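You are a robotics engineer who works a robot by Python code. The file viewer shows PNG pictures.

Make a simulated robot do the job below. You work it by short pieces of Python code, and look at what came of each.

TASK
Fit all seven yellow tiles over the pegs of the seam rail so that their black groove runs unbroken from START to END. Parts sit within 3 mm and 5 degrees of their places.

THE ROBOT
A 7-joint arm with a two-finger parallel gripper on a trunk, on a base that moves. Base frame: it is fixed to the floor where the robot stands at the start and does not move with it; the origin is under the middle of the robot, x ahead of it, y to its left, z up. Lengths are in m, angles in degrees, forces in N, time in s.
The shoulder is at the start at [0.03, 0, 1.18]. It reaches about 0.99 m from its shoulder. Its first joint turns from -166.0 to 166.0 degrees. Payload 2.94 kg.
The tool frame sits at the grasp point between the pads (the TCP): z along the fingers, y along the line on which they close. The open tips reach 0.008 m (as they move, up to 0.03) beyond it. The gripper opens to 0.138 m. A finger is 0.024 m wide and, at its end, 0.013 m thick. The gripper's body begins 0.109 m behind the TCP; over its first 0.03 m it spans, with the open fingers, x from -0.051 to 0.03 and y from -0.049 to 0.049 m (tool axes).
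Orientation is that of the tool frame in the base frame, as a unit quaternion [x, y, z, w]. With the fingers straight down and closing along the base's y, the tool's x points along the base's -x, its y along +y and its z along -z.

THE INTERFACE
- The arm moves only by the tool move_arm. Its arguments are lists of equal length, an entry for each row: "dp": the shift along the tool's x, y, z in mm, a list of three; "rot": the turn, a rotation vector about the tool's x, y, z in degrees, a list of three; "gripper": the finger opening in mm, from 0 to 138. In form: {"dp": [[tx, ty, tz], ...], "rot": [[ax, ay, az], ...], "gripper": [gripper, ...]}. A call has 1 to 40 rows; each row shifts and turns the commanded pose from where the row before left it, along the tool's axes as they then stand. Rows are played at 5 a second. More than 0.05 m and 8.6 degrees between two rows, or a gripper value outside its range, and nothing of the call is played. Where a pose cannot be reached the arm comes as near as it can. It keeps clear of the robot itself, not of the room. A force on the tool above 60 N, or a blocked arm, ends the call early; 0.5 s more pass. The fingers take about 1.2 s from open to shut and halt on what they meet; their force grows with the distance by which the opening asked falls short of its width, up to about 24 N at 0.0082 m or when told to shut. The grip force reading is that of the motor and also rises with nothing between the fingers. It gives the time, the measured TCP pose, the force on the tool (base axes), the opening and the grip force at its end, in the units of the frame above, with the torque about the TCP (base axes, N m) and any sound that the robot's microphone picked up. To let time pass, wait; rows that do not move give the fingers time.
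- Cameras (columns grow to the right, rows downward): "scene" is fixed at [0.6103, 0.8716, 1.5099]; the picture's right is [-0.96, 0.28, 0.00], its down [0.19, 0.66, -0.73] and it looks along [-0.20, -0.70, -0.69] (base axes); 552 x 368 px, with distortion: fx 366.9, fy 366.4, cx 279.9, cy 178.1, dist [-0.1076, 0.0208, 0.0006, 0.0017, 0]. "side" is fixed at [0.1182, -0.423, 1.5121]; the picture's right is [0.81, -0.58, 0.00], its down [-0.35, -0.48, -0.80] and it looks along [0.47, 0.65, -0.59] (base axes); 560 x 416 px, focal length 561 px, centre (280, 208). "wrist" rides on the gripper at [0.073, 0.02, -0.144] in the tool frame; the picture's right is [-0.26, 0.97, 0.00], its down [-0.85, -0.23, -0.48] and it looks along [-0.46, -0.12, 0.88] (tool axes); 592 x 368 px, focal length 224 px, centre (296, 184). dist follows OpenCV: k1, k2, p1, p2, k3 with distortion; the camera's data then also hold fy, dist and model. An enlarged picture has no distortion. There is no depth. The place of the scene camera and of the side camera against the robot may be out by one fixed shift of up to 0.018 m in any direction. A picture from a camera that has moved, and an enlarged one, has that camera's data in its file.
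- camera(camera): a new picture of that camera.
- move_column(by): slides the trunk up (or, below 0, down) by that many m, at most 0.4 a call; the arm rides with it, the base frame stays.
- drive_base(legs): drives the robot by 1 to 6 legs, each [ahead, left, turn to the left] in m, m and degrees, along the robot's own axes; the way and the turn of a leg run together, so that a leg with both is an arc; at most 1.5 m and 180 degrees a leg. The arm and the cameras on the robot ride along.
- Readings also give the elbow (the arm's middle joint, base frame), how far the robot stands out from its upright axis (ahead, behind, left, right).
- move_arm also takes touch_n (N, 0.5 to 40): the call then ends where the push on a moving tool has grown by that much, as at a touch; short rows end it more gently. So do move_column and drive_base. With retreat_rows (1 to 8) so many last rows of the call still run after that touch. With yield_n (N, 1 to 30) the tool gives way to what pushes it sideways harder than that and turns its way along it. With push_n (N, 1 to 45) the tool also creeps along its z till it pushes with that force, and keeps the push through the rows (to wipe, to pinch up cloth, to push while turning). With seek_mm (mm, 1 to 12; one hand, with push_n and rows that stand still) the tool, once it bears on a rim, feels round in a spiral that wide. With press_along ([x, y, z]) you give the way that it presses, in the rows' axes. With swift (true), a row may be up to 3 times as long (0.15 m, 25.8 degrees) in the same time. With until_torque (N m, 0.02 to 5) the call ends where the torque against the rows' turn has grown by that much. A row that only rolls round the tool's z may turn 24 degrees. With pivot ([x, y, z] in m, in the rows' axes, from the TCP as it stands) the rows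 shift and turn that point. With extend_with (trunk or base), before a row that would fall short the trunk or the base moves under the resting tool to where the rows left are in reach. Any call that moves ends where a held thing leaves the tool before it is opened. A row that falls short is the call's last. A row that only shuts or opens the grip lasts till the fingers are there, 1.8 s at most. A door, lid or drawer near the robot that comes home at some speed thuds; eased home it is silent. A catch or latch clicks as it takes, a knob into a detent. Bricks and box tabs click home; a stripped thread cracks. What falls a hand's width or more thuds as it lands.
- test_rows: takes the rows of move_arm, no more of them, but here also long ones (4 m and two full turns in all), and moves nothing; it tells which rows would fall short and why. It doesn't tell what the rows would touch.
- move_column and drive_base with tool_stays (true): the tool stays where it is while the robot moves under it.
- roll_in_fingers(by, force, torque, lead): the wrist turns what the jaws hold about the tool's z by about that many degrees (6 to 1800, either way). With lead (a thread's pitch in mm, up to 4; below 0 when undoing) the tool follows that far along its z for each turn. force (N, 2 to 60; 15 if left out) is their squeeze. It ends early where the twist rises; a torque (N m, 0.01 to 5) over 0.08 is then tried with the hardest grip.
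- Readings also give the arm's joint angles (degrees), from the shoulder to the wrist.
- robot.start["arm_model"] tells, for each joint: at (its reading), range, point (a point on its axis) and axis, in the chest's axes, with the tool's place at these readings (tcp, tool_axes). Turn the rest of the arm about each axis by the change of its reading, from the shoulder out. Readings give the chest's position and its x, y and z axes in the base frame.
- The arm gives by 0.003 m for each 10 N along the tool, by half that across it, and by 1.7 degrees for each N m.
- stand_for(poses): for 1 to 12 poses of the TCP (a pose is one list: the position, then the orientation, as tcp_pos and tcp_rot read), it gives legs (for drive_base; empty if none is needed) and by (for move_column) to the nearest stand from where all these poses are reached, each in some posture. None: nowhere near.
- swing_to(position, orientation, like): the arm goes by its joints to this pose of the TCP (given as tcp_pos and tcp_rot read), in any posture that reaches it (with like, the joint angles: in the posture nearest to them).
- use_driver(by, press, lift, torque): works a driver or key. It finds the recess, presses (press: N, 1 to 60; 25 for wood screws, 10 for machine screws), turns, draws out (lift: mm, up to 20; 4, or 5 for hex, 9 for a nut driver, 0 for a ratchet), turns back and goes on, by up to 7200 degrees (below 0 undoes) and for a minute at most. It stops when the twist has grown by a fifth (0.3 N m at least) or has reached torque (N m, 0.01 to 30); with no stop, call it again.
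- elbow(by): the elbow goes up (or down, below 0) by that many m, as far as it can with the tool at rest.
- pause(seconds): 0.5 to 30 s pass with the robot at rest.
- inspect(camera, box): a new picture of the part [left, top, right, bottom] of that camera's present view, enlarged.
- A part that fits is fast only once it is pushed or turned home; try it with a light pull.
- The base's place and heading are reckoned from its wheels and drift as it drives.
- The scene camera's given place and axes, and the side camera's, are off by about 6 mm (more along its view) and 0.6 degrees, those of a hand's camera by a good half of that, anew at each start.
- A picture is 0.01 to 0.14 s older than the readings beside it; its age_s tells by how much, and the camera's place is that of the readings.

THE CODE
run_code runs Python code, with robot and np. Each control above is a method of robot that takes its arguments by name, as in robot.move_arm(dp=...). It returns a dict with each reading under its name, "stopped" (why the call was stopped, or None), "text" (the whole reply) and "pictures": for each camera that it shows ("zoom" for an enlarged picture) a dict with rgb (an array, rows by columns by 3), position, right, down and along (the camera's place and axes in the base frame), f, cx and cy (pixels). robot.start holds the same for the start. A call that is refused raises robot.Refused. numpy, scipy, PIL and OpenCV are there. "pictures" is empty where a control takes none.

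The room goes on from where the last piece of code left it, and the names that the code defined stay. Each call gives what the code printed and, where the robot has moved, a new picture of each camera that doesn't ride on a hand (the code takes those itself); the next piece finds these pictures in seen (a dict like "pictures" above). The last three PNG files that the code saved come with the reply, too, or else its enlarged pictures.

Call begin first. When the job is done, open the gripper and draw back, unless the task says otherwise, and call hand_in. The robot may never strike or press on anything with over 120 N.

Request:
begin()

```text
The code runs in /workdir/runs/start0.
t: 0.0
tcp_pos: [0.2225, 0.4089, 1.1581]
tcp_rot: [0.0, 1.0, 0.001, 0.001]
wrist_force: [-0.4, 1.0, -0.4]
torque: [0.02, 0.0, 0.0]
width: 0.1377
finger_force: 0.1
joint angles: [-57.9, 12.9, 8.1, 98.0, -1.9, 69.2, 66.5]
elbow: [0.0856, 0.1011, 1.5245]
trunk travel left (down, up): [-0.4, 0.054]
robot x, y, heading: [0.0036, 0.0003, -0.2]
stands out: [0.283, 0.283, 0.503, 0.283]
chest position: [-0.0004, 0.0008, 1.1795]
chest axes: [[1.0, 0.0, 0.0], [0.0, 1.0, 0.0], [0.0, 0.0, 1.0]]
at 0 s; pictures: scene, side
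```

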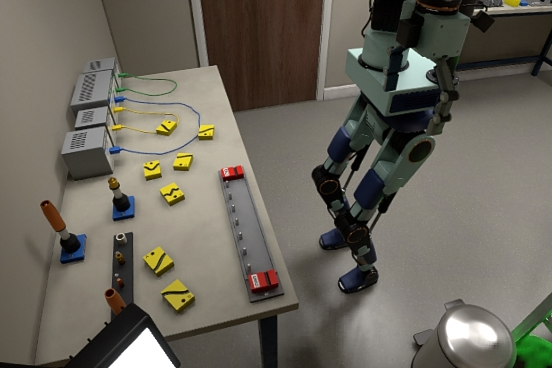

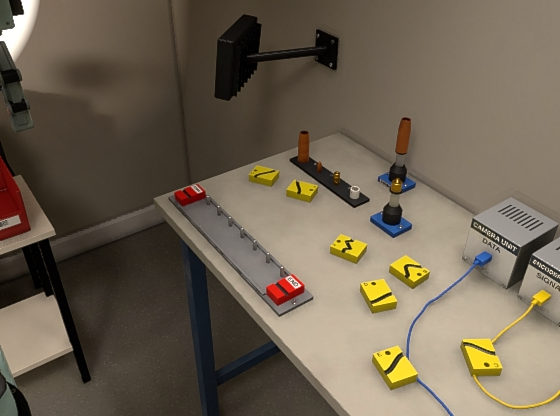

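```python
import numpy as np, json
from PIL import Image
print({k:(v if k not in('pictures',) else list(v)) for k,v in robot.start.items()})
r=robot.inspect(camera='scene',box=[130,105,300,320])
Image.fromarray(r['pictures']['zoom']['rgb']).save('a.png')
r=robot.inspect(camera='side',box=[160,150,340,330])
Image.fromarray(r['pictures']['zoom']['rgb']).save('b.png')
r=robot.camera(camera='wrist')
Image.fromarray(r['pictures']['wrist']['rgb']).save('c.png')
print({k:v for k,v in r['pictures']['wrist'].items() if k!='rgb'})
```

```text
{'stopped': None, 'text': 't: 0.0\ntcp_pos: [0.2225, 0.4089, 1.1581]\ntcp_rot: [0.0, 1.0, 0.001, 0.001]\nwrist_force: [-0.4, 1.0, -0.4]\ntorque: [0.02, 0.0, 0.0]\nwidth: 0.1377\nfinger_force: 0.1\njoint angles: [-57.9, 12.9, 8.1, 98.0, -1.9, 69.2, 66.5]\nelbow: [0.0856, 0.1011, 1.5245]\ntrunk travel left (down, up): [-0.4, 0.054]\nrobot x, y, heading: [0.0036, 0.0003, -0.2]\nstands out: [0.283, 0.283, 0.503, 0.283]\nchest position: [-0.0004, 0.0008, 1.1795]\nchest axes: [[1.0, 0.0, 0.0], [0.0, 1.0, 0.0], [0.0, 0.0, 1.0]]', 't': 0.0, 'tcp_pos': [0.2225, 0.4089, 1.1581], 'tcp_rot': [0.0, 1.0, 0.001, 0.001], 'wrist_force': [-0.4, 1.0, -0.4], 'torque': [0.02, 0.0, 0.0], 'width': 0.1377, 'finger_force': 0.1, 'joint angles': [-57.9, 12.9, 8.1, 98.0, -1.9, 69.2, 66.5], 'elbow': [0.0856, 0.1011, 1.5245], 'trunk travel left (down, up)': [-0.4, 0.054], 'robot x, y, heading': [0.0036, 0.0003, -0.2], 'stands out': [0.283, 0.283, 0.503, 0.283], 'chest position': [-0.0004, 0.0008, 1.1795], 'chest axes': [[1.0, 0.0, 0.0], [0.0, 1.0, 0.0], [0.0, 0.0, 1.0]], 'pictures': ['scene', 'wrist', 'side'], 'arm_model': {'at': [-57.93, 12.93, 8.12, 98.03, -1.94, 69.18, 66.54], 'range': [[-164.0, 164.0], [-84.0, 118.0], [-147.0, 147.0], [2.0, 147.0], [-164.0, 164.0], [-115.0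, 115.0], [-172.0, 172.0]], 'point': [[0.03, 0.0, -0.14], [0.03, 0.0, 0.0], [0.0428, 0.0205, 0.1053], [0.0862, 0.0988, 0.3433], [0.1338, 0.2055, 0.3354], [0.2223, 0.4096, 0.2508], [0.2223, 0.4096, 0.1808]], 'axis': [[0.0, 0.0, -1.0], [-0.8474, 0.5309, 0.0], [0.1188, 0.1896, 0.9746], [-0.912, 0.4089, 0.0316], [0.3721, 0.8575, -0.3554], [-0.9174, 0.398, -0.0001], [0.0001, -0.0001, -1.0]], 'slides': [False, False, False, False, False, False, False], 'tcp': [0.2223, 0.4096, -0.0212], 'tool_axes': [[-1.0, 0.0, -0.0001], [0.0, 1.0, -0.0001], [0.0001, -0.0001, -1.0]]}}
{'position': array([0.1504, 0.4293, 1.3034]), 'right': array([2.629e-01, 9.649e-01, 2.000e-04]), 'down': array([ 0.849 , -0.2314,  0.475 ]), 'along': array([ 0.4582, -0.1247, -0.8801]), 'f': 224.0, 'cx': 296.0, 'cy': 184.0, 'age_s': 0.029}
at 0 s; pictures: a.png, b.png, c.png
```

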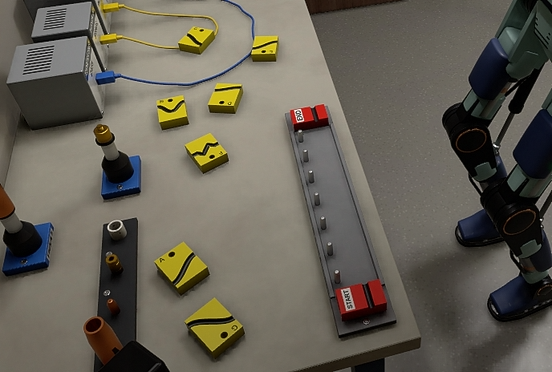

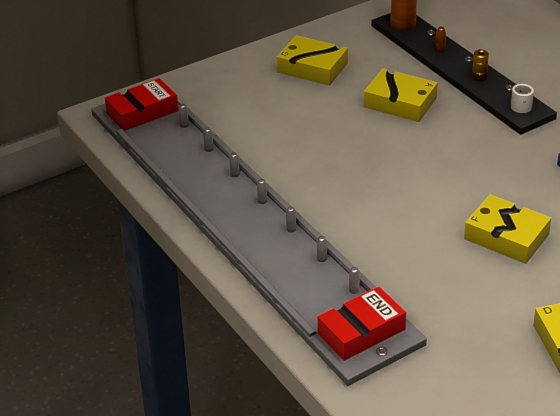

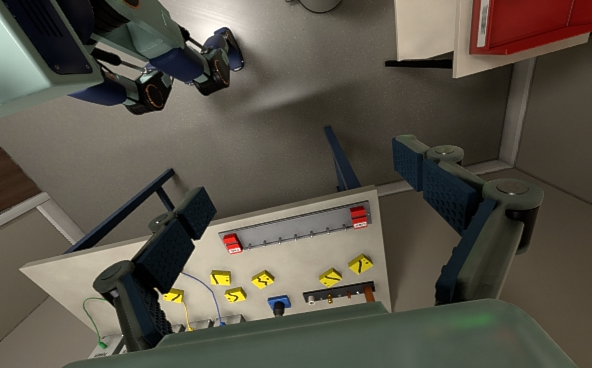

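```python
import cv2
S=robot.start['pictures']
for k in S: print(k,{a:b for a,b in S[k].items() if a!='rgb'})
def ray(p,u,v):
    if 'dist' in p and p.get('dist') is not None and np.any(np.array(p['dist'])!=0):
        K=np.array([[p['f'],0,p['cx']],[0,p.get('fy',p['f']),p['cy']],[0,0,1.]])
        x,y=cv2.undistortPoints(np.array([[[u,v]]],float),K,np.array(p['dist'],float))[0,0]
    else:
        x=(u-p['cx'])/p['f']; y=(v-p['cy'])/p.get('fy',p['f'])
    d=np.array(p['along'])+x*np.array(p['right'])+y*np.array(p['down'])
    return np.array(p['position'],float),d/np.linalg.norm(d)
def tri(obs):
    A=np.zeros((3,3));b=np.zeros(3);rs=[]
    for p,u,v in obs:
        o,d=ray(p,u,v);M=np.eye(3)-np.outer(d,d);A+=M;b+=M@o;rs.append((o,M))
    X=np.linalg.solve(A,b)
    return X,[np.linalg.norm(M@(X-o)) for o,M in rs]
def onz(p,u,v,z):
    o,d=ray(p,u,v);return o+d*(z-o[2])/d[2]
def proj(p,X):
    d=np.array(X)-np.array(p['position'])
    z=d@np.array(p['along'])
    return np.array([p['cx']+p['f']*(d@np.array(p['right']))/z,p['cy']+p.get('fy',p['f'])*(d@np.array(p['down']))/z])
np.set_printoptions(precision=4,suppress=True)
for n,a,b in [('start',(264,279),(191,191)),('end',(232,172),(286,286)),('G',(178,293),(264,173)),('A',(159,259),(302,187)),('F',(172,192),(348,245)),('t4',(152,168),(409,268)),('D',(183,160),(379,293)),('t6',(206,130),(395,364)),('t7',(167,126),(482,354)),('corner',(298,306),(154,199))]:
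    print(n,tri([(S['scene'],*a),(S['side'],*b)]))
r=robot.inspect(camera='side',box=[320,220,440,320])
Image.fromarray(r['pictures']['zoom']['rgb']).save('a.png')
r=robot.inspect(camera='side',box=[360,300,520,416])
Image.fromarray(r['pictures']['zoom']['rgb']).save('b.png')
r=robot.inspect(camera='scene',box=[135,235,295,320])
Image.fromarray(r['pictures']['zoom']['rgb']).save('c.png')
```

```text
scene {'position': array([0.6103, 0.8716, 1.5099]), 'right': array([-0.9598,  0.2808,  0.    ]), 'down': array([ 0.1925,  0.6579, -0.7281]), 'along': array([-0.2044, -0.6988, -0.6855]), 'f': 366.9, 'cx': 279.9, 'cy': 178.1, 'fy': 366.4, 'dist': array([-0.1076,  0.0208,  0.0006,  0.0017,  0.    ]), 'model': 'radial', 'age_s': 0.075}
wrist {'position': array([0.1504, 0.4293, 1.3034]), 'right': array([2.629e-01, 9.649e-01, 2.000e-04]), 'down': array([ 0.849 , -0.2314,  0.475 ]), 'along': array([ 0.4582, -0.1247, -0.8801]), 'f': 224.0, 'cx': 296.0, 'cy': 184.0, 'age_s': 0.029}
side {'position': array([ 0.1182, -0.423 ,  1.5121]), 'right': array([ 0.8127, -0.5826,  0.    ]), 'down': array([-0.3464, -0.4832, -0.8041]), 'along': array([ 0.4685,  0.6535, -0.5945]), 'f': 561.3, 'cx': 280.0, 'cy': 208.0, 'age_s': 0.092}
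start (array([0.5293, 0.4727, 0.8408]), [np.float64(0.0011792754281413826), np.float64(0.0011792754281414236)])
end (array([0.5278, 0.1292, 0.8397]), [np.float64(0.0010357837336634954), np.float64(0.0010357837336634344)])
G (array([0.7042, 0.4528, 0.8314]), [np.float64(0.0017943270984689217), np.float64(0.0017943270984688477)])
A (array([0.7376, 0.3579, 0.8328]), [np.float64(0.0013201283517408453), np.float64(0.0013201283517406803)])
F (array([0.6919, 0.1551, 0.833 ]), [np.float64(0.0024967572226736383), np.float64(0.0024967572226734717)])
t4 (array([0.7393, 0.044 , 0.8333]), [np.float64(0.0034479418715079964), np.float64(0.003447941871508151)])
D (array([0.6522, 0.0307, 0.8315]), [np.float64(0.0021117804018534964), np.float64(0.002111780401853638)])
t6 (array([ 0.5677, -0.0921,  0.8344]), [np.float64(0.0028429625136470174), np.float64(0.0028429625136469974)])
t7 (array([ 0.6874, -0.1543,  0.8329]), [np.float64(0.0018206998215713835), np.float64(0.001820699821571427)])
corner (array([0.4722, 0.5353, 0.8081]), [np.float64(0.001101767858769392), np.float64(0.0011017678587694711)])
at 0 s; pictures: a.png, b.png, c.png
```

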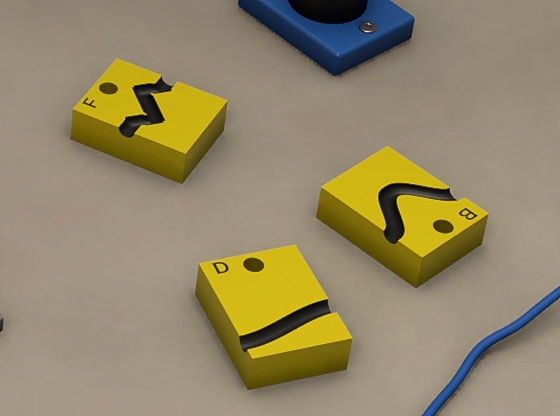

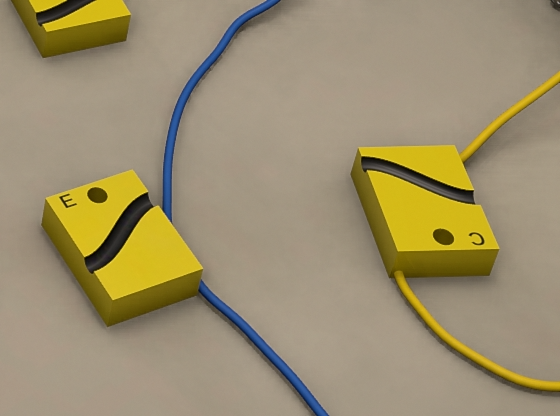

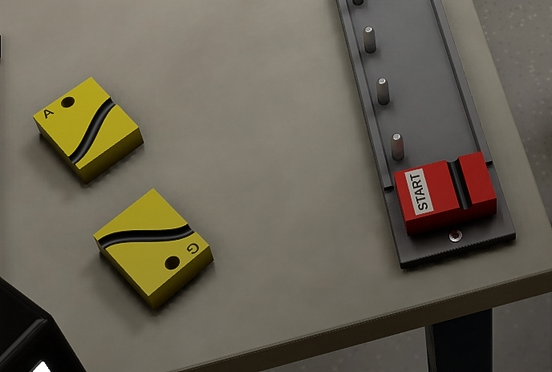

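```python
from scipy.spatial.transform import Rotation as Rot
for n,a,b in [('lampcorner',(133,304),(218,38)),('lampcorner2',(133,304),(215,96)),('lampc3',(133,304),(250,14)),('lampc4',(133,304),(262,30)),('torchtop',(46,204),(406,120)),('brass',(113,181),(398,179)),('nozzle',(110,292),(305,132))]:
    print(n,tri([(S['scene'],*a),(S['side'],*b)]))
def Rdown(yaw):
    # yaw=0: tool x along -x, y along +y
    return Rot.from_euler('z',yaw,degrees=True)*Rot.from_quat([0,1,0,0])
poses=[]
for p in [(0.704,0.453),(0.738,0.358),(0.74,0.044),(0.687,-0.154),(0.568,-0.092),(0.53,0.43),(0.53,0.17)]:
    poses.append([p[0],p[1],0.83]+list(Rdown(90).as_quat()))
print(robot.stand_for(poses=poses)['text'])
r=robot.inspect(camera='side',box=[180,0,440,200])
Image.fromarray(r['pictures']['zoom']['rgb']).save('a.png')
r=robot.inspect(camera='scene',box=[0,180,276,368])
Image.fromarray(r['pictures']['zoom']['rgb']).save('b.png')
W=S['wrist']
print(onz(W,455,77,0.8),onz(W,397,60,0.3),onz(W,386,64,0.0),onz(W,320,10,0))
```

```text
lampcorner (array([0.7144, 0.6206, 1.0919]), [np.float64(0.01187902156851484), np.float64(0.011879021568515018)])
lampcorner2 (array([0.7076, 0.5767, 0.9934]), [np.float64(0.04608963505705418), np.float64(0.04608963505705422)])
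lampc3 (array([0.7474, 0.6107, 1.1182]), [np.float64(0.030551280293779695), np.float64(0.030551280293779688)])
lampc4 (array([0.7593, 0.5886, 1.0859]), [np.float64(0.033749524116304386), np.float64(0.033749524116304545)])
torchtop (array([0.9348, 0.2671, 0.9736]), [np.float64(0.0034184522073938454), np.float64(0.0034184522073940527)])
brass (array([0.8189, 0.1701, 0.9221]), [np.float64(0.0004110975002934733), np.float64(0.0004110975002935547)])
nozzle (array([0.8212, 0.4575, 0.8956]), [np.float64(0.001966863963259444), np.float64(0.001966863963259312)])
legs: [[0.225, 0.15, 0.0]]
by: 0.0
[0.2592 0.7344 0.8   ] [0.2441 0.8142 0.3   ] [0.2756 0.8739 0.    ] [-0.0303  0.5946  0.    ]
at 0 s; pictures: scene, side, a.png, b.png
```

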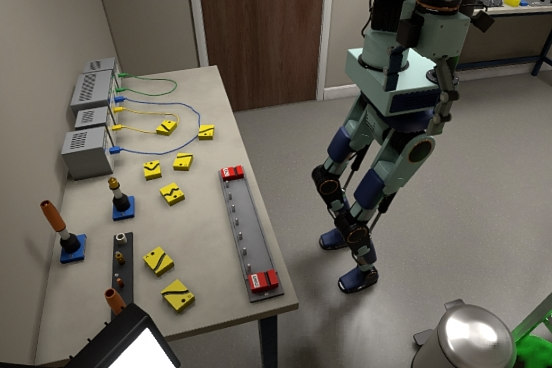

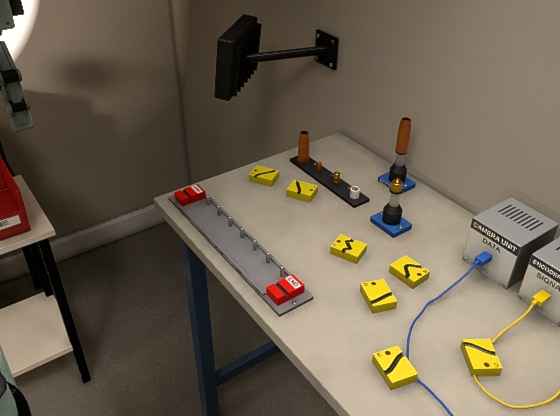

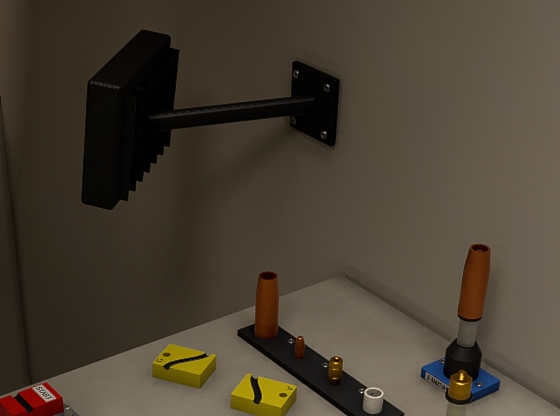

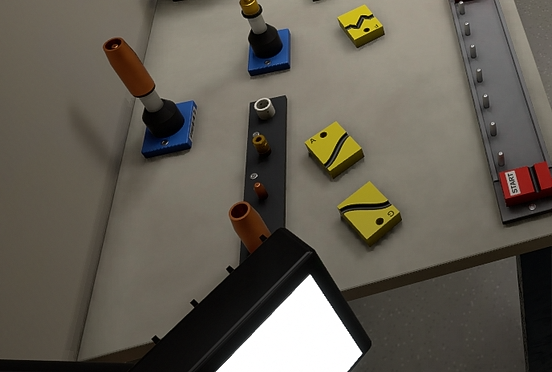

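```python
r=robot.drive_base(legs=[[0.155,0.15,0]])
print(r['text'])
```

```text
t: 2.1
tcp_pos: [0.377, 0.556, 1.1587]
tcp_rot: [0.002, 1.0, 0.0, 0.001]
wrist_force: [0.2, -0.1, 0.0]
torque: [0.01, 0.03, -0.01]
width: 0.1377
finger_force: 0.0
joint angles: [-57.9, 12.9, 8.1, 98.0, -1.9, 69.2, 66.5]
elbow: [0.2392, 0.2469, 1.5239]
trunk travel left (down, up): [-0.4, 0.054]
robot x, y, heading: [0.1559, 0.1469, -0.1]
stands out: [0.283, 0.283, 0.503, 0.283]
chest position: [0.155, 0.1471, 1.1793]
chest axes: [[1.0, -0.0028, -0.0002], [0.0028, 1.0, -0.0002], [0.0002, 0.0002, 1.0]]
at 2 s; pictures: scene, side
```

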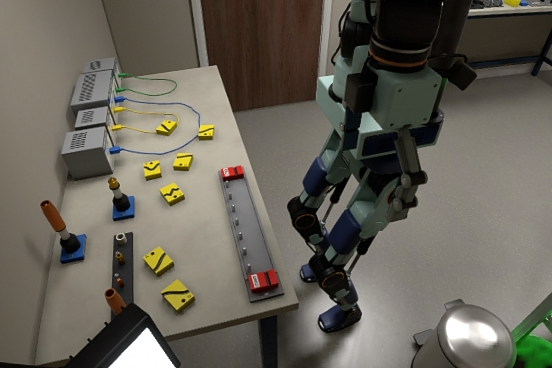

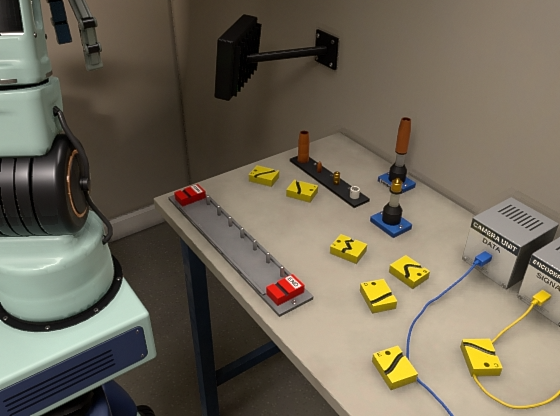

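```python
ST={'r':r,'grip':138}
def upd(r):
    ST['r']=r; return r
def pose(r=None):
    r=r or ST['r']
    return np.array(r['tcp_pos']),Rot.from_quat(r['tcp_rot'])
def rows_to(p1,R1,grip,step=0.03,astep=6.0,p0=None,R0=None,ease=True):
    if p0 is None: p0,R0=pose()
    p1=np.array(p1,float)
    rv=(R0.inv()*R1).as_rotvec()
    n=int(max(1,np.ceil(np.linalg.norm(p1-p0)/step),np.ceil(np.degrees(np.linalg.norm(rv))/astep)))
    s=np.linspace(0,1,n+1)
    if ease and n>=3:
        w=np.ones(n+2);w[0]=w[-1]=0.4
        s=np.r_[0,np.cumsum(w)/w.sum()]
    dp=[];ro=[]
    for a,b in zip(s[:-1],s[1:]):
        Ra=R0*Rot.from_rotvec(rv*a)
        dp.append((Ra.inv().apply((p1-p0)*(b-a))*1000).tolist())
        ro.append(np.degrees(rv*(b-a)).tolist())
    return dict(dp=dp,rot=ro,gripper=[grip]*len(dp))
def short(r):
    return f"t{r['t']} p{r['tcp_pos']} q{r['tcp_rot']} F{r['wrist_force']} T{r['torque']} w{r['width']} ff{r['finger_force']} j{r['joint angles']} stop:{r['stopped']}"
def goto(p1,R1=None,grip=None,step=0.03,astep=6.0,verbose=True,**kw):
    if R1 is None: R1=pose()[1]
    if grip is None: grip=ST['grip']
    ST['grip']=grip
    rw=rows_to(p1,R1,grip,step,astep)
    n=len(rw['dp'])
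    for i in range(0,n,40):
        r=upd(robot.move_arm(**{k:v[i:i+40] for k,v in rw.items()},**kw))
        if r['stopped']: break
    if verbose: print(short(r))
    return r
def test(p1,R1,p0=None,R0=None):
    rw=rows_to(p1,R1,ST['grip'],p0=p0,R0=R0)
    return robot.test_rows(**rw)['text']
PICS=[]
def cam(box=None,name=None):
    if box is None:
        r=robot.camera(camera='wrist');p=r['pictures']['wrist']
    else:
        r=robot.inspect(camera='wrist',box=[int(x) for x in box]);p=r['pictures']['zoom']
    p['tp'],p['tR']=pose()
    PICS.append(p)
    if name: Image.fromarray(p['rgb']).save(name)
    return p
print(test([0.56,0.30,1.05],Rdown(0)))
r=goto([0.56,0.30,1.05],Rdown(0))
print(r['text'], r.keys())
p=cam(name='a.png')
```

```text
every row is in reach
t5.3 p[0.5624, 0.2985, 1.0495] q[0.002, 1.0, 0.0, 0.0] F[-0.9, -0.9, 1.0] T[0.03, 0.03, -0.01] w0.1377 ff0.2 j[-28.1, 13.7, -6.8, 116.6, 2.3, 49.8, 20.0] stop:None
t: 5.3
tcp_pos: [0.5624, 0.2985, 1.0495]
tcp_rot: [0.002, 1.0, 0.0, 0.0]
wrist_force: [-0.9, -0.9, 1.0]
torque: [0.03, 0.03, -0.01]
width: 0.1377
finger_force: 0.2
joint angles: [-28.1, 13.7, -6.8, 116.6, 2.3, 49.8, 20.0]
elbow: [0.2895, 0.2019, 1.5201]
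joints allow a turn about the tool's z of: [160.0, -200.0]
trunk travel left (down, up): [-0.4, 0.054]
robot x, y, heading: [0.1563, 0.1472, -0.1]
stands out: [0.458, 0.283, 0.283, 0.283]
chest position: [0.1552, 0.1472, 1.1793]
chest axes: [[1.0, -0.0028, 0.0], [0.0028, 1.0, 0.0], [0.0, 0.0, 1.0]] dict_keys(['stopped', 'text', 't', 'tcp_pos', 'tcp_rot', 'wrist_force', 'torque', 'width', 'finger_force', 'joint angles', 'elbow', "joints allow a turn about the tool's z of", 'trunk travel left (down, up)', 'robot x, y, heading', 'stands out', 'chest position', 'chest axes', 'pictures'])
at 5 s; pictures: scene, side, a.png
```

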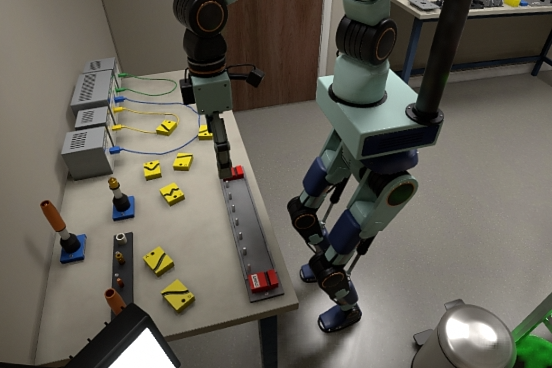

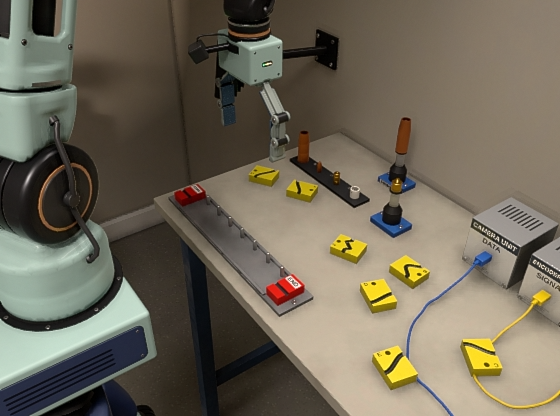

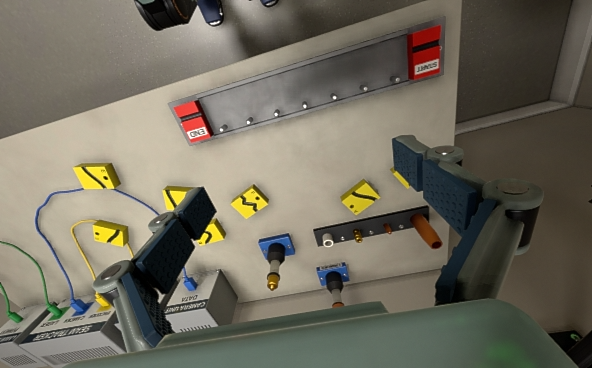

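```python
def base_cam():
    return cam()
def look(X,zoom=4,name=None,p=None):
    if p is None: p=cam()
    u,v=proj(p,X)
    w,h=592/zoom,368/zoom
    l=np.clip(u-w/2,0,592-w);t=np.clip(v-h/2,0,368-h)
    return cam([round(l),round(t),round(l+w),round(t+h)],name)
def ortho(p,c,z,half=(0.045,0.045),res=0.0002,ang=0):
    # picture up = +x, picture left = +y
    H=int(2*half[0]/res);Wd=int(2*half[1]/res)
    ii,jj=np.mgrid[0:H,0:Wd]
    a=-(ii-(H-1)/2)*res;b=-(jj-(Wd-1)/2)*res
    ca,sa=np.cos(np.radians(ang)),np.sin(np.radians(ang))
    X=np.stack([c[0]+ca*a-sa*b,c[1]+sa*a+ca*b,np.full(a.shape,z)],-1)-p['position']
    zz=X@p['along']
    u=p['cx']+p['f']*(X@p['right'])/zz;v=p['cy']+p['f']*(X@p['down'])/zz
    return cv2.remap(p['rgb'],u.astype(np.float32),v.astype(np.float32),cv2.INTER_CUBIC)
r=goto([0.56,0.30,0.96],Rdown(0))
p0=cam(name='a.png')
z1=look([0.53,0.45,0.83],4,p=p0);z2=look([0.53,0.15,0.83],4,p=p0)
print({k:v for k,v in z1.items() if k!='rgb'},z1['rgb'].shape)
Image.fromarray(np.vstack([z1['rgb'],z2['rgb']])).save('b.png')
Image.fromarray(ortho(p0,[0.53,0.3],0.838,(0.06,0.22),0.0004)).save('c.png')
```

```text
t6.8 p[0.5588, 0.3002, 0.9603] q[-0.003, 1.0, 0.0, 0.0] F[0.3, 0.2, 0.1] T[0.0, 0.03, 0.01] w0.1377 ff0.0 j[-27.3, 23.5, -5.5, 121.1, 3.7, 35.6, 18.7] stop:None
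{'position': array([0.4875, 0.3199, 1.1043]), 'right': array([ 0.2568,  0.9665, -0.0008]), 'down': array([ 0.8504, -0.2257,  0.4753]), 'along': array([ 0.4592, -0.1227, -0.8799]), 'f': 895.8, 'cx': -204.0, 'cy': 636.0, 'age_s': 0.03, 'tp': array([0.5588, 0.3002, 0.9603]), 'tR': Rotation.from_matrix(array([[-1.   , -0.006,  0.   ],
                            [-0.006,  1.   ,  0.   ],
                            [-0.   ,  0.   , -1.   ]]))} (368, 592, 3)
at 7 s; pictures: scene, side, a.png, b.png, c.png
```

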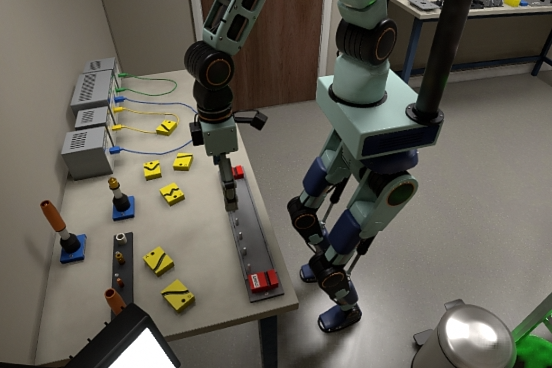

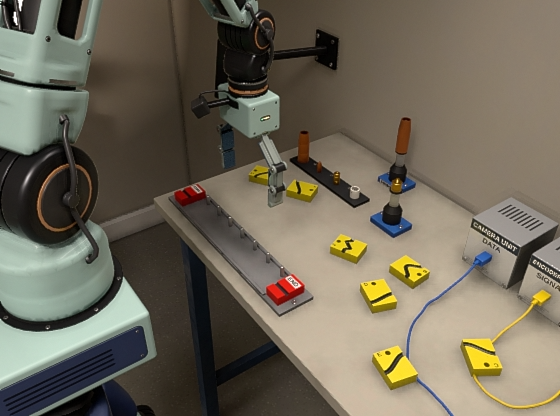

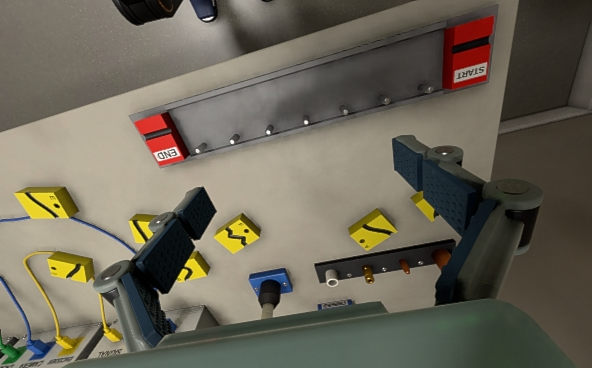

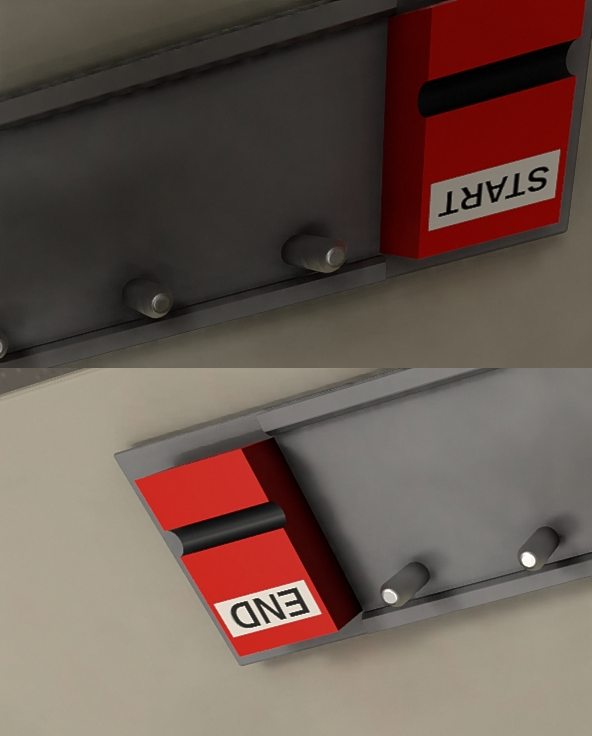

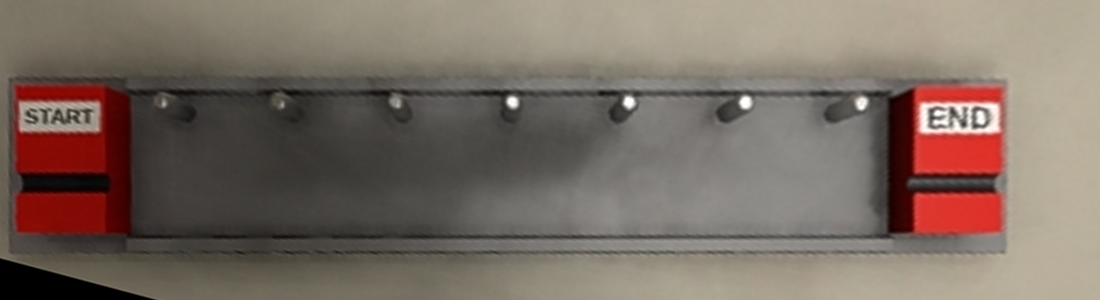

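```python
T0={'G':(0.704,0.453),'A':(0.738,0.358),'F':(0.692,0.155),'B':(0.739,0.044),'D':(0.652,0.031),'E':(0.568,-0.092),'C':(0.687,-0.154)}
CAMT=np.array([0.073,0.02,-0.144])
def over(xy,yaw,z=0.96,**kw):
    R=Rdown(yaw);o=R.apply(CAMT)
    return goto([xy[0]-o[0],xy[1]-o[1],z],R,**kw)
V={k:[] for k in list(T0)+['START','END']}
def shoot(k,xy=None,z=0.832,zoom=5):
    xy=xy if xy is not None else T0[k]
    p=look([xy[0],xy[1],z],zoom);V.setdefault(k,[]).append(p);return p
ST['grip']=100
over(T0['A'],-60,0.98);pa=shoot('A',zoom=4);pg0=shoot('G',zoom=4)
over(T0['G'],-60,0.98);pg=shoot('G',zoom=4);shoot('A',zoom=4)
Image.fromarray(np.hstack([ortho(pa,T0['A'],0.832),ortho(pg,T0['G'],0.832)])).save('a.png')
cam(name='b.png');
```

```text
t10.0 p[0.7567, 0.2877, 0.9794] q[0.501, 0.866, -0.002, -0.002] F[0.9, -0.1, 0.8] T[0.03, -0.04, -0.02] w0.0999 ff0.1 j[-26.3, 46.1, -20.0, 78.1, 16.7, 58.9, 63.2] stop:None
t11.6 p[0.7236, 0.3771, 0.9799] q[0.5, 0.866, 0.003, 0.003] F[0.1, -0.1, 0.0] T[-0.04, -0.02, 0.0] w0.0999 ff0.1 j[-35.7, 45.2, -19.6, 79.8, 16.2, 57.3, 72.7] stop:None
at 12 s; pictures: scene, side, a.png, b.png
```

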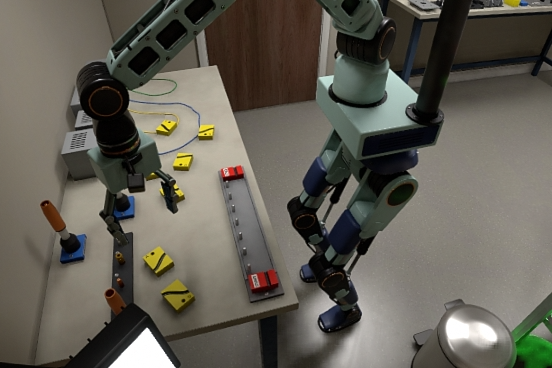

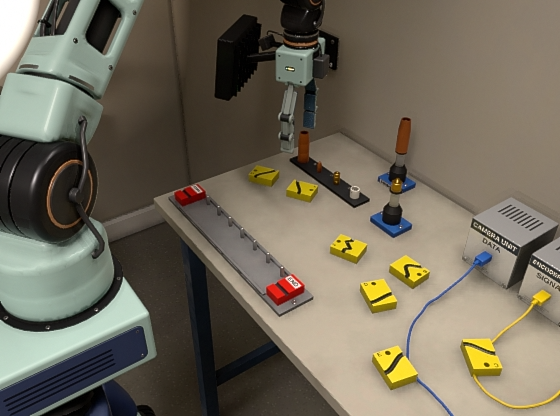

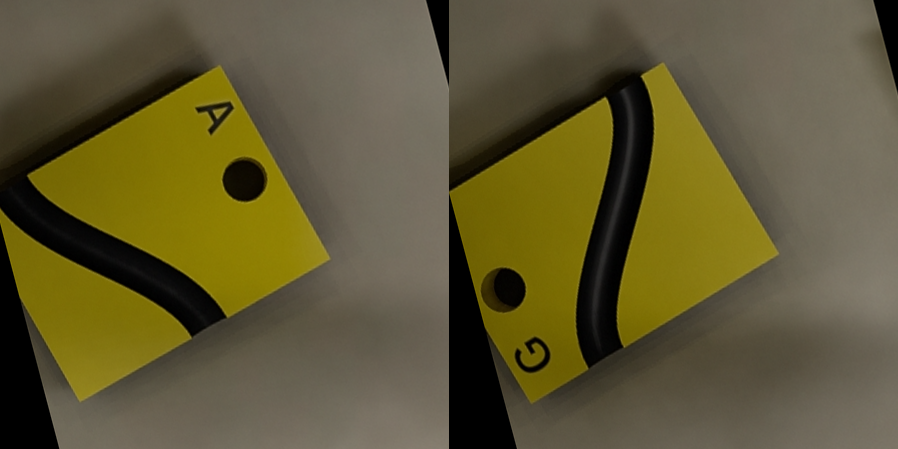

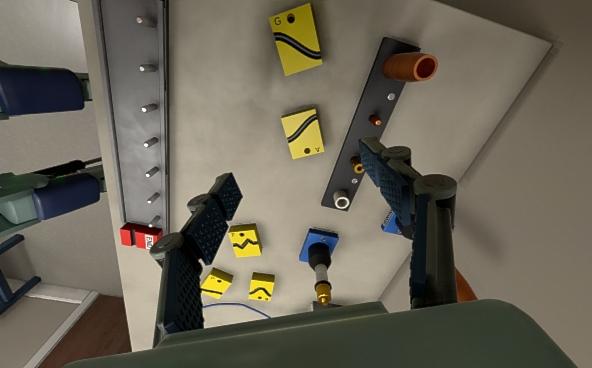

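```python
T0={k:(v[0]-0.001,v[1]+0.014) for k,v in T0.items()}
V={k:[] for k in list(T0)+['START','END']}
O={}
O['G']=shoot('G',zoom=3.5);shoot('A',zoom=4)
over(T0['A'],-60,0.98);O['A']=shoot('A',zoom=4);shoot('G',zoom=3)
over(T0['F'],-60,0.98);O['F']=shoot('F',zoom=4);shoot('B',zoom=4);shoot('D',zoom=4)
over((0.70,0.05),-60,0.98);O['B']=shoot('B',zoom=4);O['D']=shoot('D',zoom=4);shoot('F',zoom=3);shoot('C',zoom=4);shoot('E',zoom=4)
over(T0['C'],-60,0.98);O['C']=shoot('C',zoom=4);shoot('E',zoom=3)
over(T0['E'],-60,0.98);O['E']=shoot('E',zoom=4);shoot('C',zoom=4)
ims=[ortho(O[k],T0[k],0.832,res=0.00025) for k in 'ABCDEFG']
ims.append(ims[0]*0)
Image.fromarray(np.vstack([np.hstack(ims[:4]),np.hstack(ims[4:])])).save('a.png')
cam(name='b.png');
```

```text
t12.9 p[0.7554, 0.2975, 0.9792] q[0.499, 0.867, -0.001, -0.001] F[0.3, -1.3, 0.7] T[0.01, 0.02, 0.01] w0.0999 ff0.0 j[-27.0, 46.3, -19.5, 77.8, 16.3, 59.0, 64.4] stop:None
t15.0 p[0.709, 0.0976, 0.9834] q[0.499, 0.867, 0.0, 0.0] F[-0.3, 0.6, 1.4] T[0.02, -0.01, -0.02] w0.0999 ff0.1 j[-10.6, 37.3, -22.0, 94.3, 16.7, 51.8, 42.1] stop:None
t16.9 p[0.7188, -0.0218, 0.9773] q[0.499, 0.867, -0.001, -0.001] F[-0.1, 0.6, -0.4] T[0.02, -0.03, 0.02] w0.0999 ff0.0 j[2.8, 42.4, -21.6, 86.1, 17.5, 55.0, 30.3] stop:None
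t19.2 p[0.7068, -0.2157, 0.9824] q[0.501, 0.865, 0.001, -0.001] F[-0.1, -0.2, 0.5] T[-0.01, 0.02, 0.0] w0.0999 ff0.1 j[23.8, 53.6, -20.8, 63.5, 18.3, 65.9, 15.8] stop:None
t21.1 p[0.585, -0.1482, 0.975] q[0.502, 0.865, -0.001, 0.001] F[0.1, -0.1, -0.2] T[-0.02, 0.0, 0.01] w0.0999 ff0.0 j[19.3, 33.9, -22.0, 101.8, 16.5, 47.3, 10.7] stop:None
at 21 s; pictures: scene, side, a.png, b.png
```

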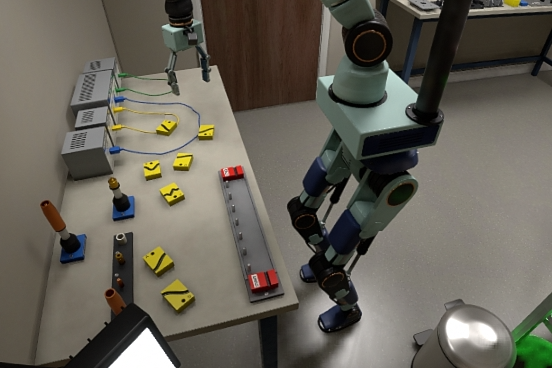

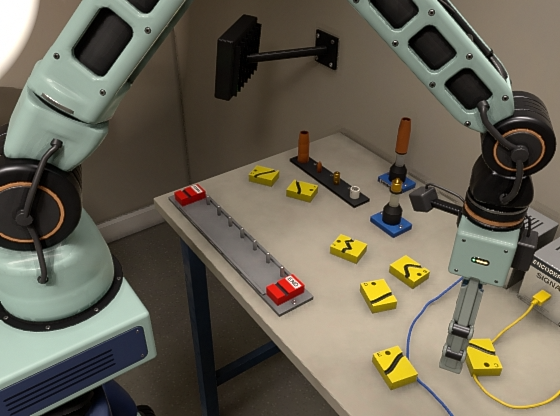

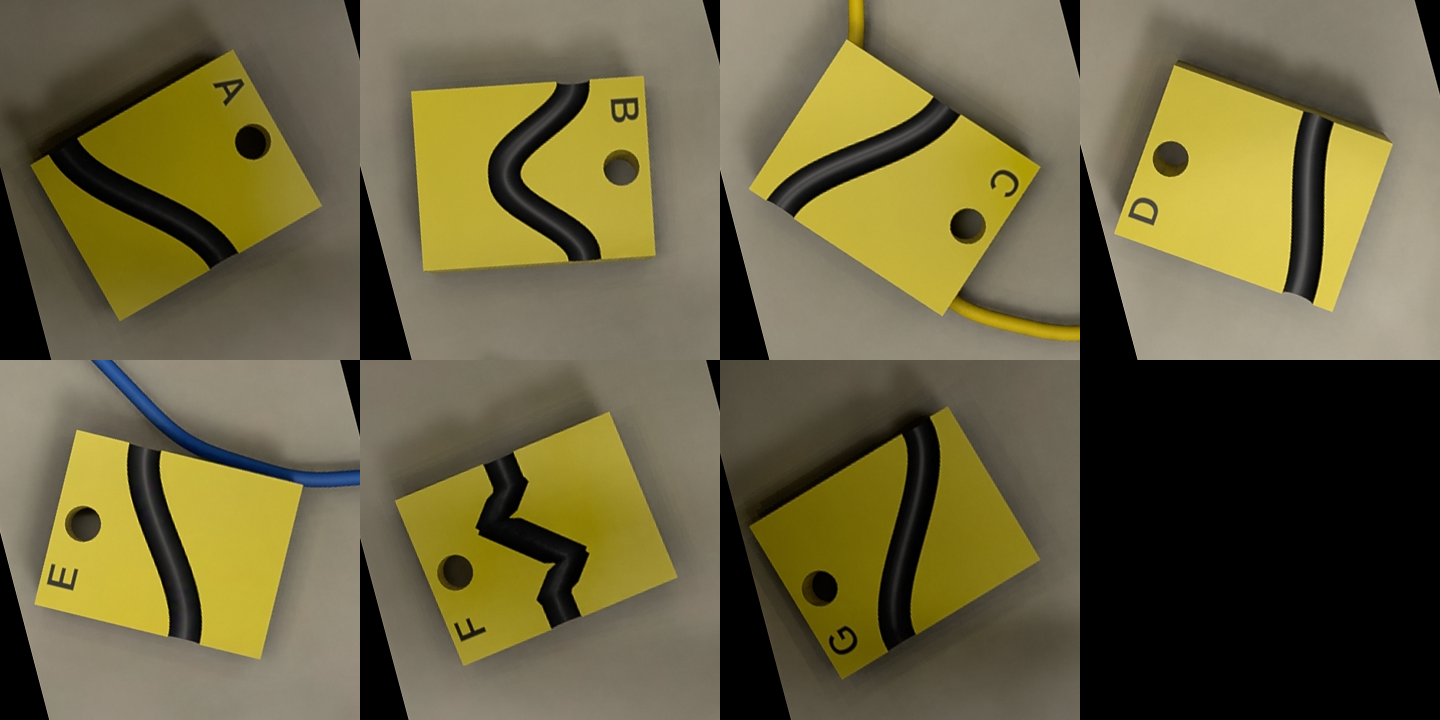

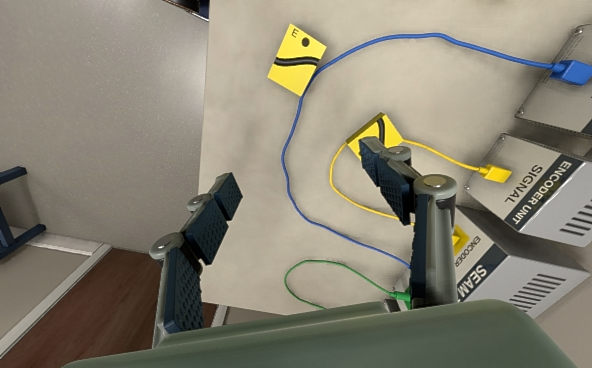

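```python
print(short(ST['r']))
r=upd(robot.pause(seconds=1));print(short(r)); print(r['chest position'],r['chest axes'])
p=cam();print(p['position'],PICS[-2]['position'],PICS[-3]['position'],O['E']['position'])
# track the commanded pose
ST['cmd']=pose()
def goto(p1,R1=None,grip=None,step=0.03,astep=6.0,verbose=True,settle=2,**kw):
    p0,R0=ST['cmd']
    if R1 is None: R1=R0
    if grip is None: grip=ST['grip']
    ST['grip']=grip
    rw=rows_to(p1,R1,grip,step,astep,p0=p0,R0=R0)
    for i in range(settle):
        rw['dp'].append([0,0,0]);rw['rot'].append([0,0,0]);rw['gripper'].append(grip)
    n=len(rw['dp'])
    for i in range(0,n,40):
        r=upd(robot.move_arm(**{k:v[i:i+40] for k,v in rw.items()},**kw))
        if r['stopped']: break
    ST['cmd']=(np.array(p1,float),R1) if not r['stopped'] else pose()
    pm,Rm=pose()
    if verbose: print(short(r),'\n   err mm',np.round((pm-np.array(p1))*1000,1),'deg',np.round(np.degrees((Rm*R1.inv()).as_rotvec()),2))
    return r
for yaw,xy in [(-90,(0.64,0.06)),(-30,(0.62,0.08)),(30,(0.62,0.08)),(90,(0.66,0.05)),(140,(0.70,0.05))]:
    over(xy,yaw,0.97)
    p=cam()
    for k in 'BDF':
        u,v=proj(p,[*T0[k],0.832])
        if 40<u<550 and 30<v<230: V[k].append(look([*T0[k],0.832],3.5,p=p))
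print({k:len(v) for k,v in V.items()})
cam(name='b.png');
```

```text
t21.1 p[0.585, -0.1482, 0.975] q[0.502, 0.865, -0.001, 0.001] F[0.1, -0.1, -0.2] T[-0.02, 0.0, 0.01] w0.0999 ff0.0 j[19.3, 33.9, -22.0, 101.8, 16.5, 47.3, 10.7] stop:None
t22.1 p[0.5858, -0.1498, 0.9749] q[0.502, 0.865, 0.0, 0.002] F[0.9, -0.8, 0.6] T[0.03, -0.02, 0.0] w0.0999 ff0.1 j[19.4, 34.0, -22.0, 101.8, 16.6, 47.2, 10.6] stop:None
[0.1552, 0.1472, 1.1791] [[1.0, -0.0028, 0.0], [0.0028, 1.0, 0.0], [0.0, 0.0, 1.0]]
[ 0.5654 -0.0757  1.1204] [ 0.5655 -0.0752  1.1206] [ 0.5655 -0.0752  1.1206] [ 0.5655 -0.0752  1.1206]
t24.0 p[0.6185, -0.013, 0.9712] q[0.707, 0.708, -0.002, 0.001] F[-1.0, 0.4, -0.1] T[0.01, -0.03, 0.02] w0.0999 ff0.1 j[-4.3, 31.8, -30.2, 109.4, 21.9, 44.5, 51.6] stop:None 
   err mm [-1.5 -0.   1.2] deg [-0.24  0.08  0.08]
t27.0 p[0.672, 0.026, 0.9721] q[0.259, 0.966, -0.001, -0.002] F[-0.4, 0.2, -0.3] T[-0.01, 0.0, 0.0] w0.0999 ff0.0 j[2.4, 34.3, -14.8, 100.5, 11.1, 46.9, 7.5] stop:None 
   err mm [-1.2 -0.2  2.1] deg [-0.05  0.25 -0.02]
t29.9 p[0.6917, 0.0975, 0.9714] q[-0.258, 0.966, -0.002, -0.001] F[-0.3, 0.3, 0.2] T[0.01, 0.01, 0.02] w0.0999 ff0.1 j[5.3, 34.3, 0.2, 98.8, -0.5, 46.9, -34.9] stop:None 
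   err mm [-1.5 -1.7  1.4] deg [-0.25  0.05 -0.09]
t33.0 p[0.6783, 0.1237, 0.9731] q[0.708, -0.706, 0.003, 0.003] F[0.3, -0.1, -0.3] T[-0.03, 0.02, 0.01] w0.0999 ff0.0 j[13.8, 33.2, 14.8, 102.2, -11.7, 46.1, -83.3] stop:None 
   err mm [-1.7  0.7  3.1] deg [-0.49 -0.    0.16]
t35.7 p[0.6552, 0.1109, 0.9734] q[0.94, -0.34, -0.001, 0.002] F[-0.4, 0.4, 0.0] T[-0.04, 0.0, 0.0] w0.0999 ff0.0 j[25.6, 32.2, 27.2, 107.3, -20.4, 45.3, -127.8] stop:None 
   err mm [-1.7 -1.3  3.4] deg [-0.18  0.19  0.23]
{'G': 2, 'A': 2, 'F': 6, 'B': 7, 'D': 7, 'E': 3, 'C': 3, 'START': 0, 'END': 0}
at 36 s; pictures: scene, side, b.png
```

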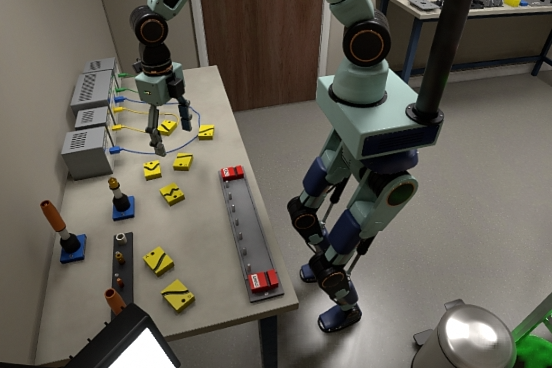

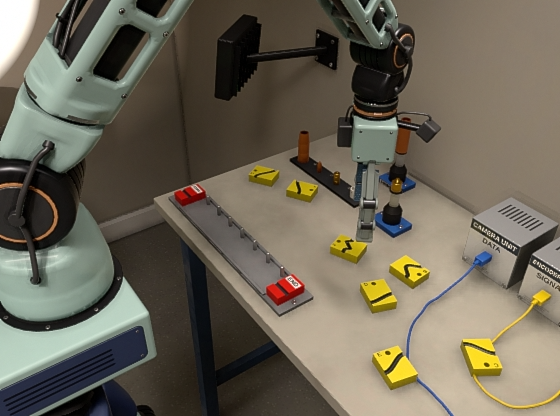

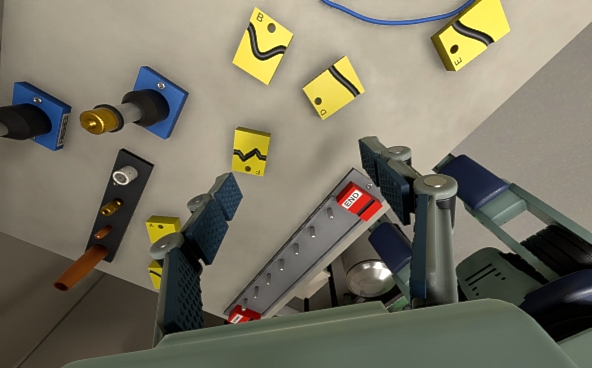

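```python
from scipy.optimize import least_squares
from scipy.ndimage import gaussian_filter, map_coordinates, gaussian_filter1d
def camR(p): 
    M=np.array([p['right'],p['down'],p['along']]).T
    return Rot.from_matrix(M)
seenpos=set();rel=[]
for p in PICS:
    key=tuple(p['position'])
    if key in seenpos: continue
    seenpos.add(key)
    rel.append(np.r_[p['tR'].inv().apply(p['position']-p['tp'])*1000,np.degrees((p['tR'].inv()*camR(p)).as_rotvec())])
rel=np.array(rel);print(rel.mean(0),rel.std(0))
# tile pose: centre x,y, direction of hole end (deg)
def o2w(c,px,py,res=0.00025,n=360): return np.array([c[0]-(py-(n-1)/2)*res,c[1]-(px-(n-1)/2)*res])
man={'A':[(233,49),(322,205),(120,321),(31,165)],'B':[(643-360,75),(656-360,255),(423-360,271),(411-360,91)],
'C':[(1040-720,165),(942-720,316),(749-720,188),(848-720,39)],'D':[(1114-1080,233),(1175-1080,65),(1392-1080,143),(1332-1080,312)],
'E':[(35,244),(77,70),(303,125),(260,299)],'F':[(104,305),(35,140),(249,52),(317,217)],'G':[(123,319),(30,163),(228,46),(320,200)]}
TP={}
for k,c in man.items():
    w=np.array([o2w(T0[k],*q) for q in c]);d=(w[0]+w[1]-w[2]-w[3])/2
    TP[k]=np.r_[w.mean(0),np.degrees(np.arctan2(d[1],d[0]))];print(k,TP[k],np.linalg.norm(d),np.linalg.norm(w[0]-w[1]))
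LL,WW=0.058,0.045
def corners(tp,z,L=None,W=None):
    L=L or LL;W=W or WW
    a=np.radians(tp[2]);e=np.array([np.cos(a),np.sin(a),0]);n=np.array([-np.sin(a),np.cos(a),0]);c=np.array([tp[0],tp[1],z])
    return np.array([c+e*L/2+n*W/2,c+e*L/2-n*W/2,c-e*L/2-n*W/2,c-e*L/2+n*W/2])
def projs(p,X):
    d=np.asarray(X)-p['position'];z=d@p['along']
    return np.stack([p['cx']+p['f']*(d@p['right'])/z,p['cy']+p['f']*(d@p['down'])/z],-1)
def edge_pts(p,A,B,inside,rng=14,n=30,chan='y'):
    # A,B,inside: pixel coords. returns edge pixels: first clear fall going outward
    im=p['rgb'].astype(float)
    g=(im[...,0]+im[...,1])/2-im[...,2] if chan=='y' else im[...,0]-(im[...,1]+im[...,2])/2
    g=gaussian_filter(g,0.7)
    t=(B-A)/np.linalg.norm(B-A);nn=np.array([t[1],-t[0]])
    if nn@(inside-A)>0: nn=-nn
    s=np.arange(-rng,rng+.01,0.25);out=[]
    for f in np.linspace(0.06,0.94,n):
        P=A+(B-A)*f;Q=P+s[:,None]*nn
        if Q.min()<1 or Q[:,0].max()>g.shape[1]-2 or Q[:,1].max()>g.shape[0]-2: continue
        v=map_coordinates(g,[Q[:,1],Q[:,0]],order=1);top=v[:8].mean()
        if top<40: continue
        d=-gaussian_filter1d(v,2.5,order=1)*4/top
        idx=[i for i in range(2,len(s)-2) if d[i]>0.045 and d[i]>=d[i-1] and d[i]>d[i+1]]
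        if not idx: continue
        i=idx[0];den=d[i-1]-2*d[i]+d[i+1];o=0.5*(d[i-1]-d[i+1])/den
        out.append(P+(s[i]+o*0.25)*nn)
    return np.array(out)
def fitline(P,thr=0.6):
    if len(P)<6: return None
    best=None
    for i in range(len(P)):
        for j in range(i+3,len(P)):
            t=P[j]-P[i];t/=np.linalg.norm(t);n=np.array([t[1],-t[0]]);m=np.abs((P-P[i])@n)<thr
            if best is None or m.sum()>best.sum(): best=m
    if best.sum()<6: return None
    Q=P[best];c=Q.mean(0);n=np.linalg.svd(Q-c)[2][1]
    return np.r_[n,-n@c],Q
def detect(p,C3,rng=14,chan='y',init=None):
    c=projs(p,C3) if init is None else init
    for it,rg in enumerate([rng,6]):
        ls=[fitline(edge_pts(p,c[i],c[(i+1)%4],c.mean(0),rg,chan=chan)) for i in range(4)]
        if any(l is None for l in ls): return None
        c=np.array([(lambda x:x[:2]/x[2])(np.cross(ls[i-1][0],ls[i][0])) for i in range(4)])
    return c
OBS=[];th=[]
for k in 'ABCDEFG':
    for p in V[k]:
        c=detect(p,corners(TP[k],0.832),rng=16)
        im=p['rgb'].copy()
        if c is not None:
            OBS.append((k,p,c));cv2.polylines(im,[np.round(c*16).astype(np.int32)],True,(255,0,0),1,cv2.LINE_AA,4)
        cv2.putText(im,f'{k}{len(OBS)-1 if c is not None else "-"}',(5,40),0,1.3,(0,0,255),3)
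        th.append(cv2.resize(im,(296,184),interpolation=cv2.INTER_AREA))
while len(th)%5: th.append(th[0]*0)
Image.fromarray(np.vstack([np.hstack(th[i:i+5]) for i in range(0,len(th),5)])).save('a.png')
```

```text
[  72.2218   19.6804 -144.7636  -19.8643  -26.0304  102.7658] [1.1912 0.8302 0.7516 0.091  0.0872 0.0714]
A [  0.7356   0.3727 -60.1331] 0.05823443998185269 0.0449005846287106
B [  0.7396   0.0596 -86.0633] 0.05826247184079989 0.04511720846860978
C [   0.6866   -0.1388 -123.4144] 0.057654818749173053 0.04500347208827332
D [ 0.6488  0.0466 70.1545] 0.057808141727614795 0.044682910603495864
E [ 0.5657 -0.0753 76.293 ] 0.058027606576525274 0.04474930167052888
F [  0.6912   0.1698 112.4004] 0.05773119282502313 0.044711575682366646
G [  0.7024   0.4681 120.857 ] 0.057516437867795686 0.04540443260299596
at 36 s; pictures: a.png
```

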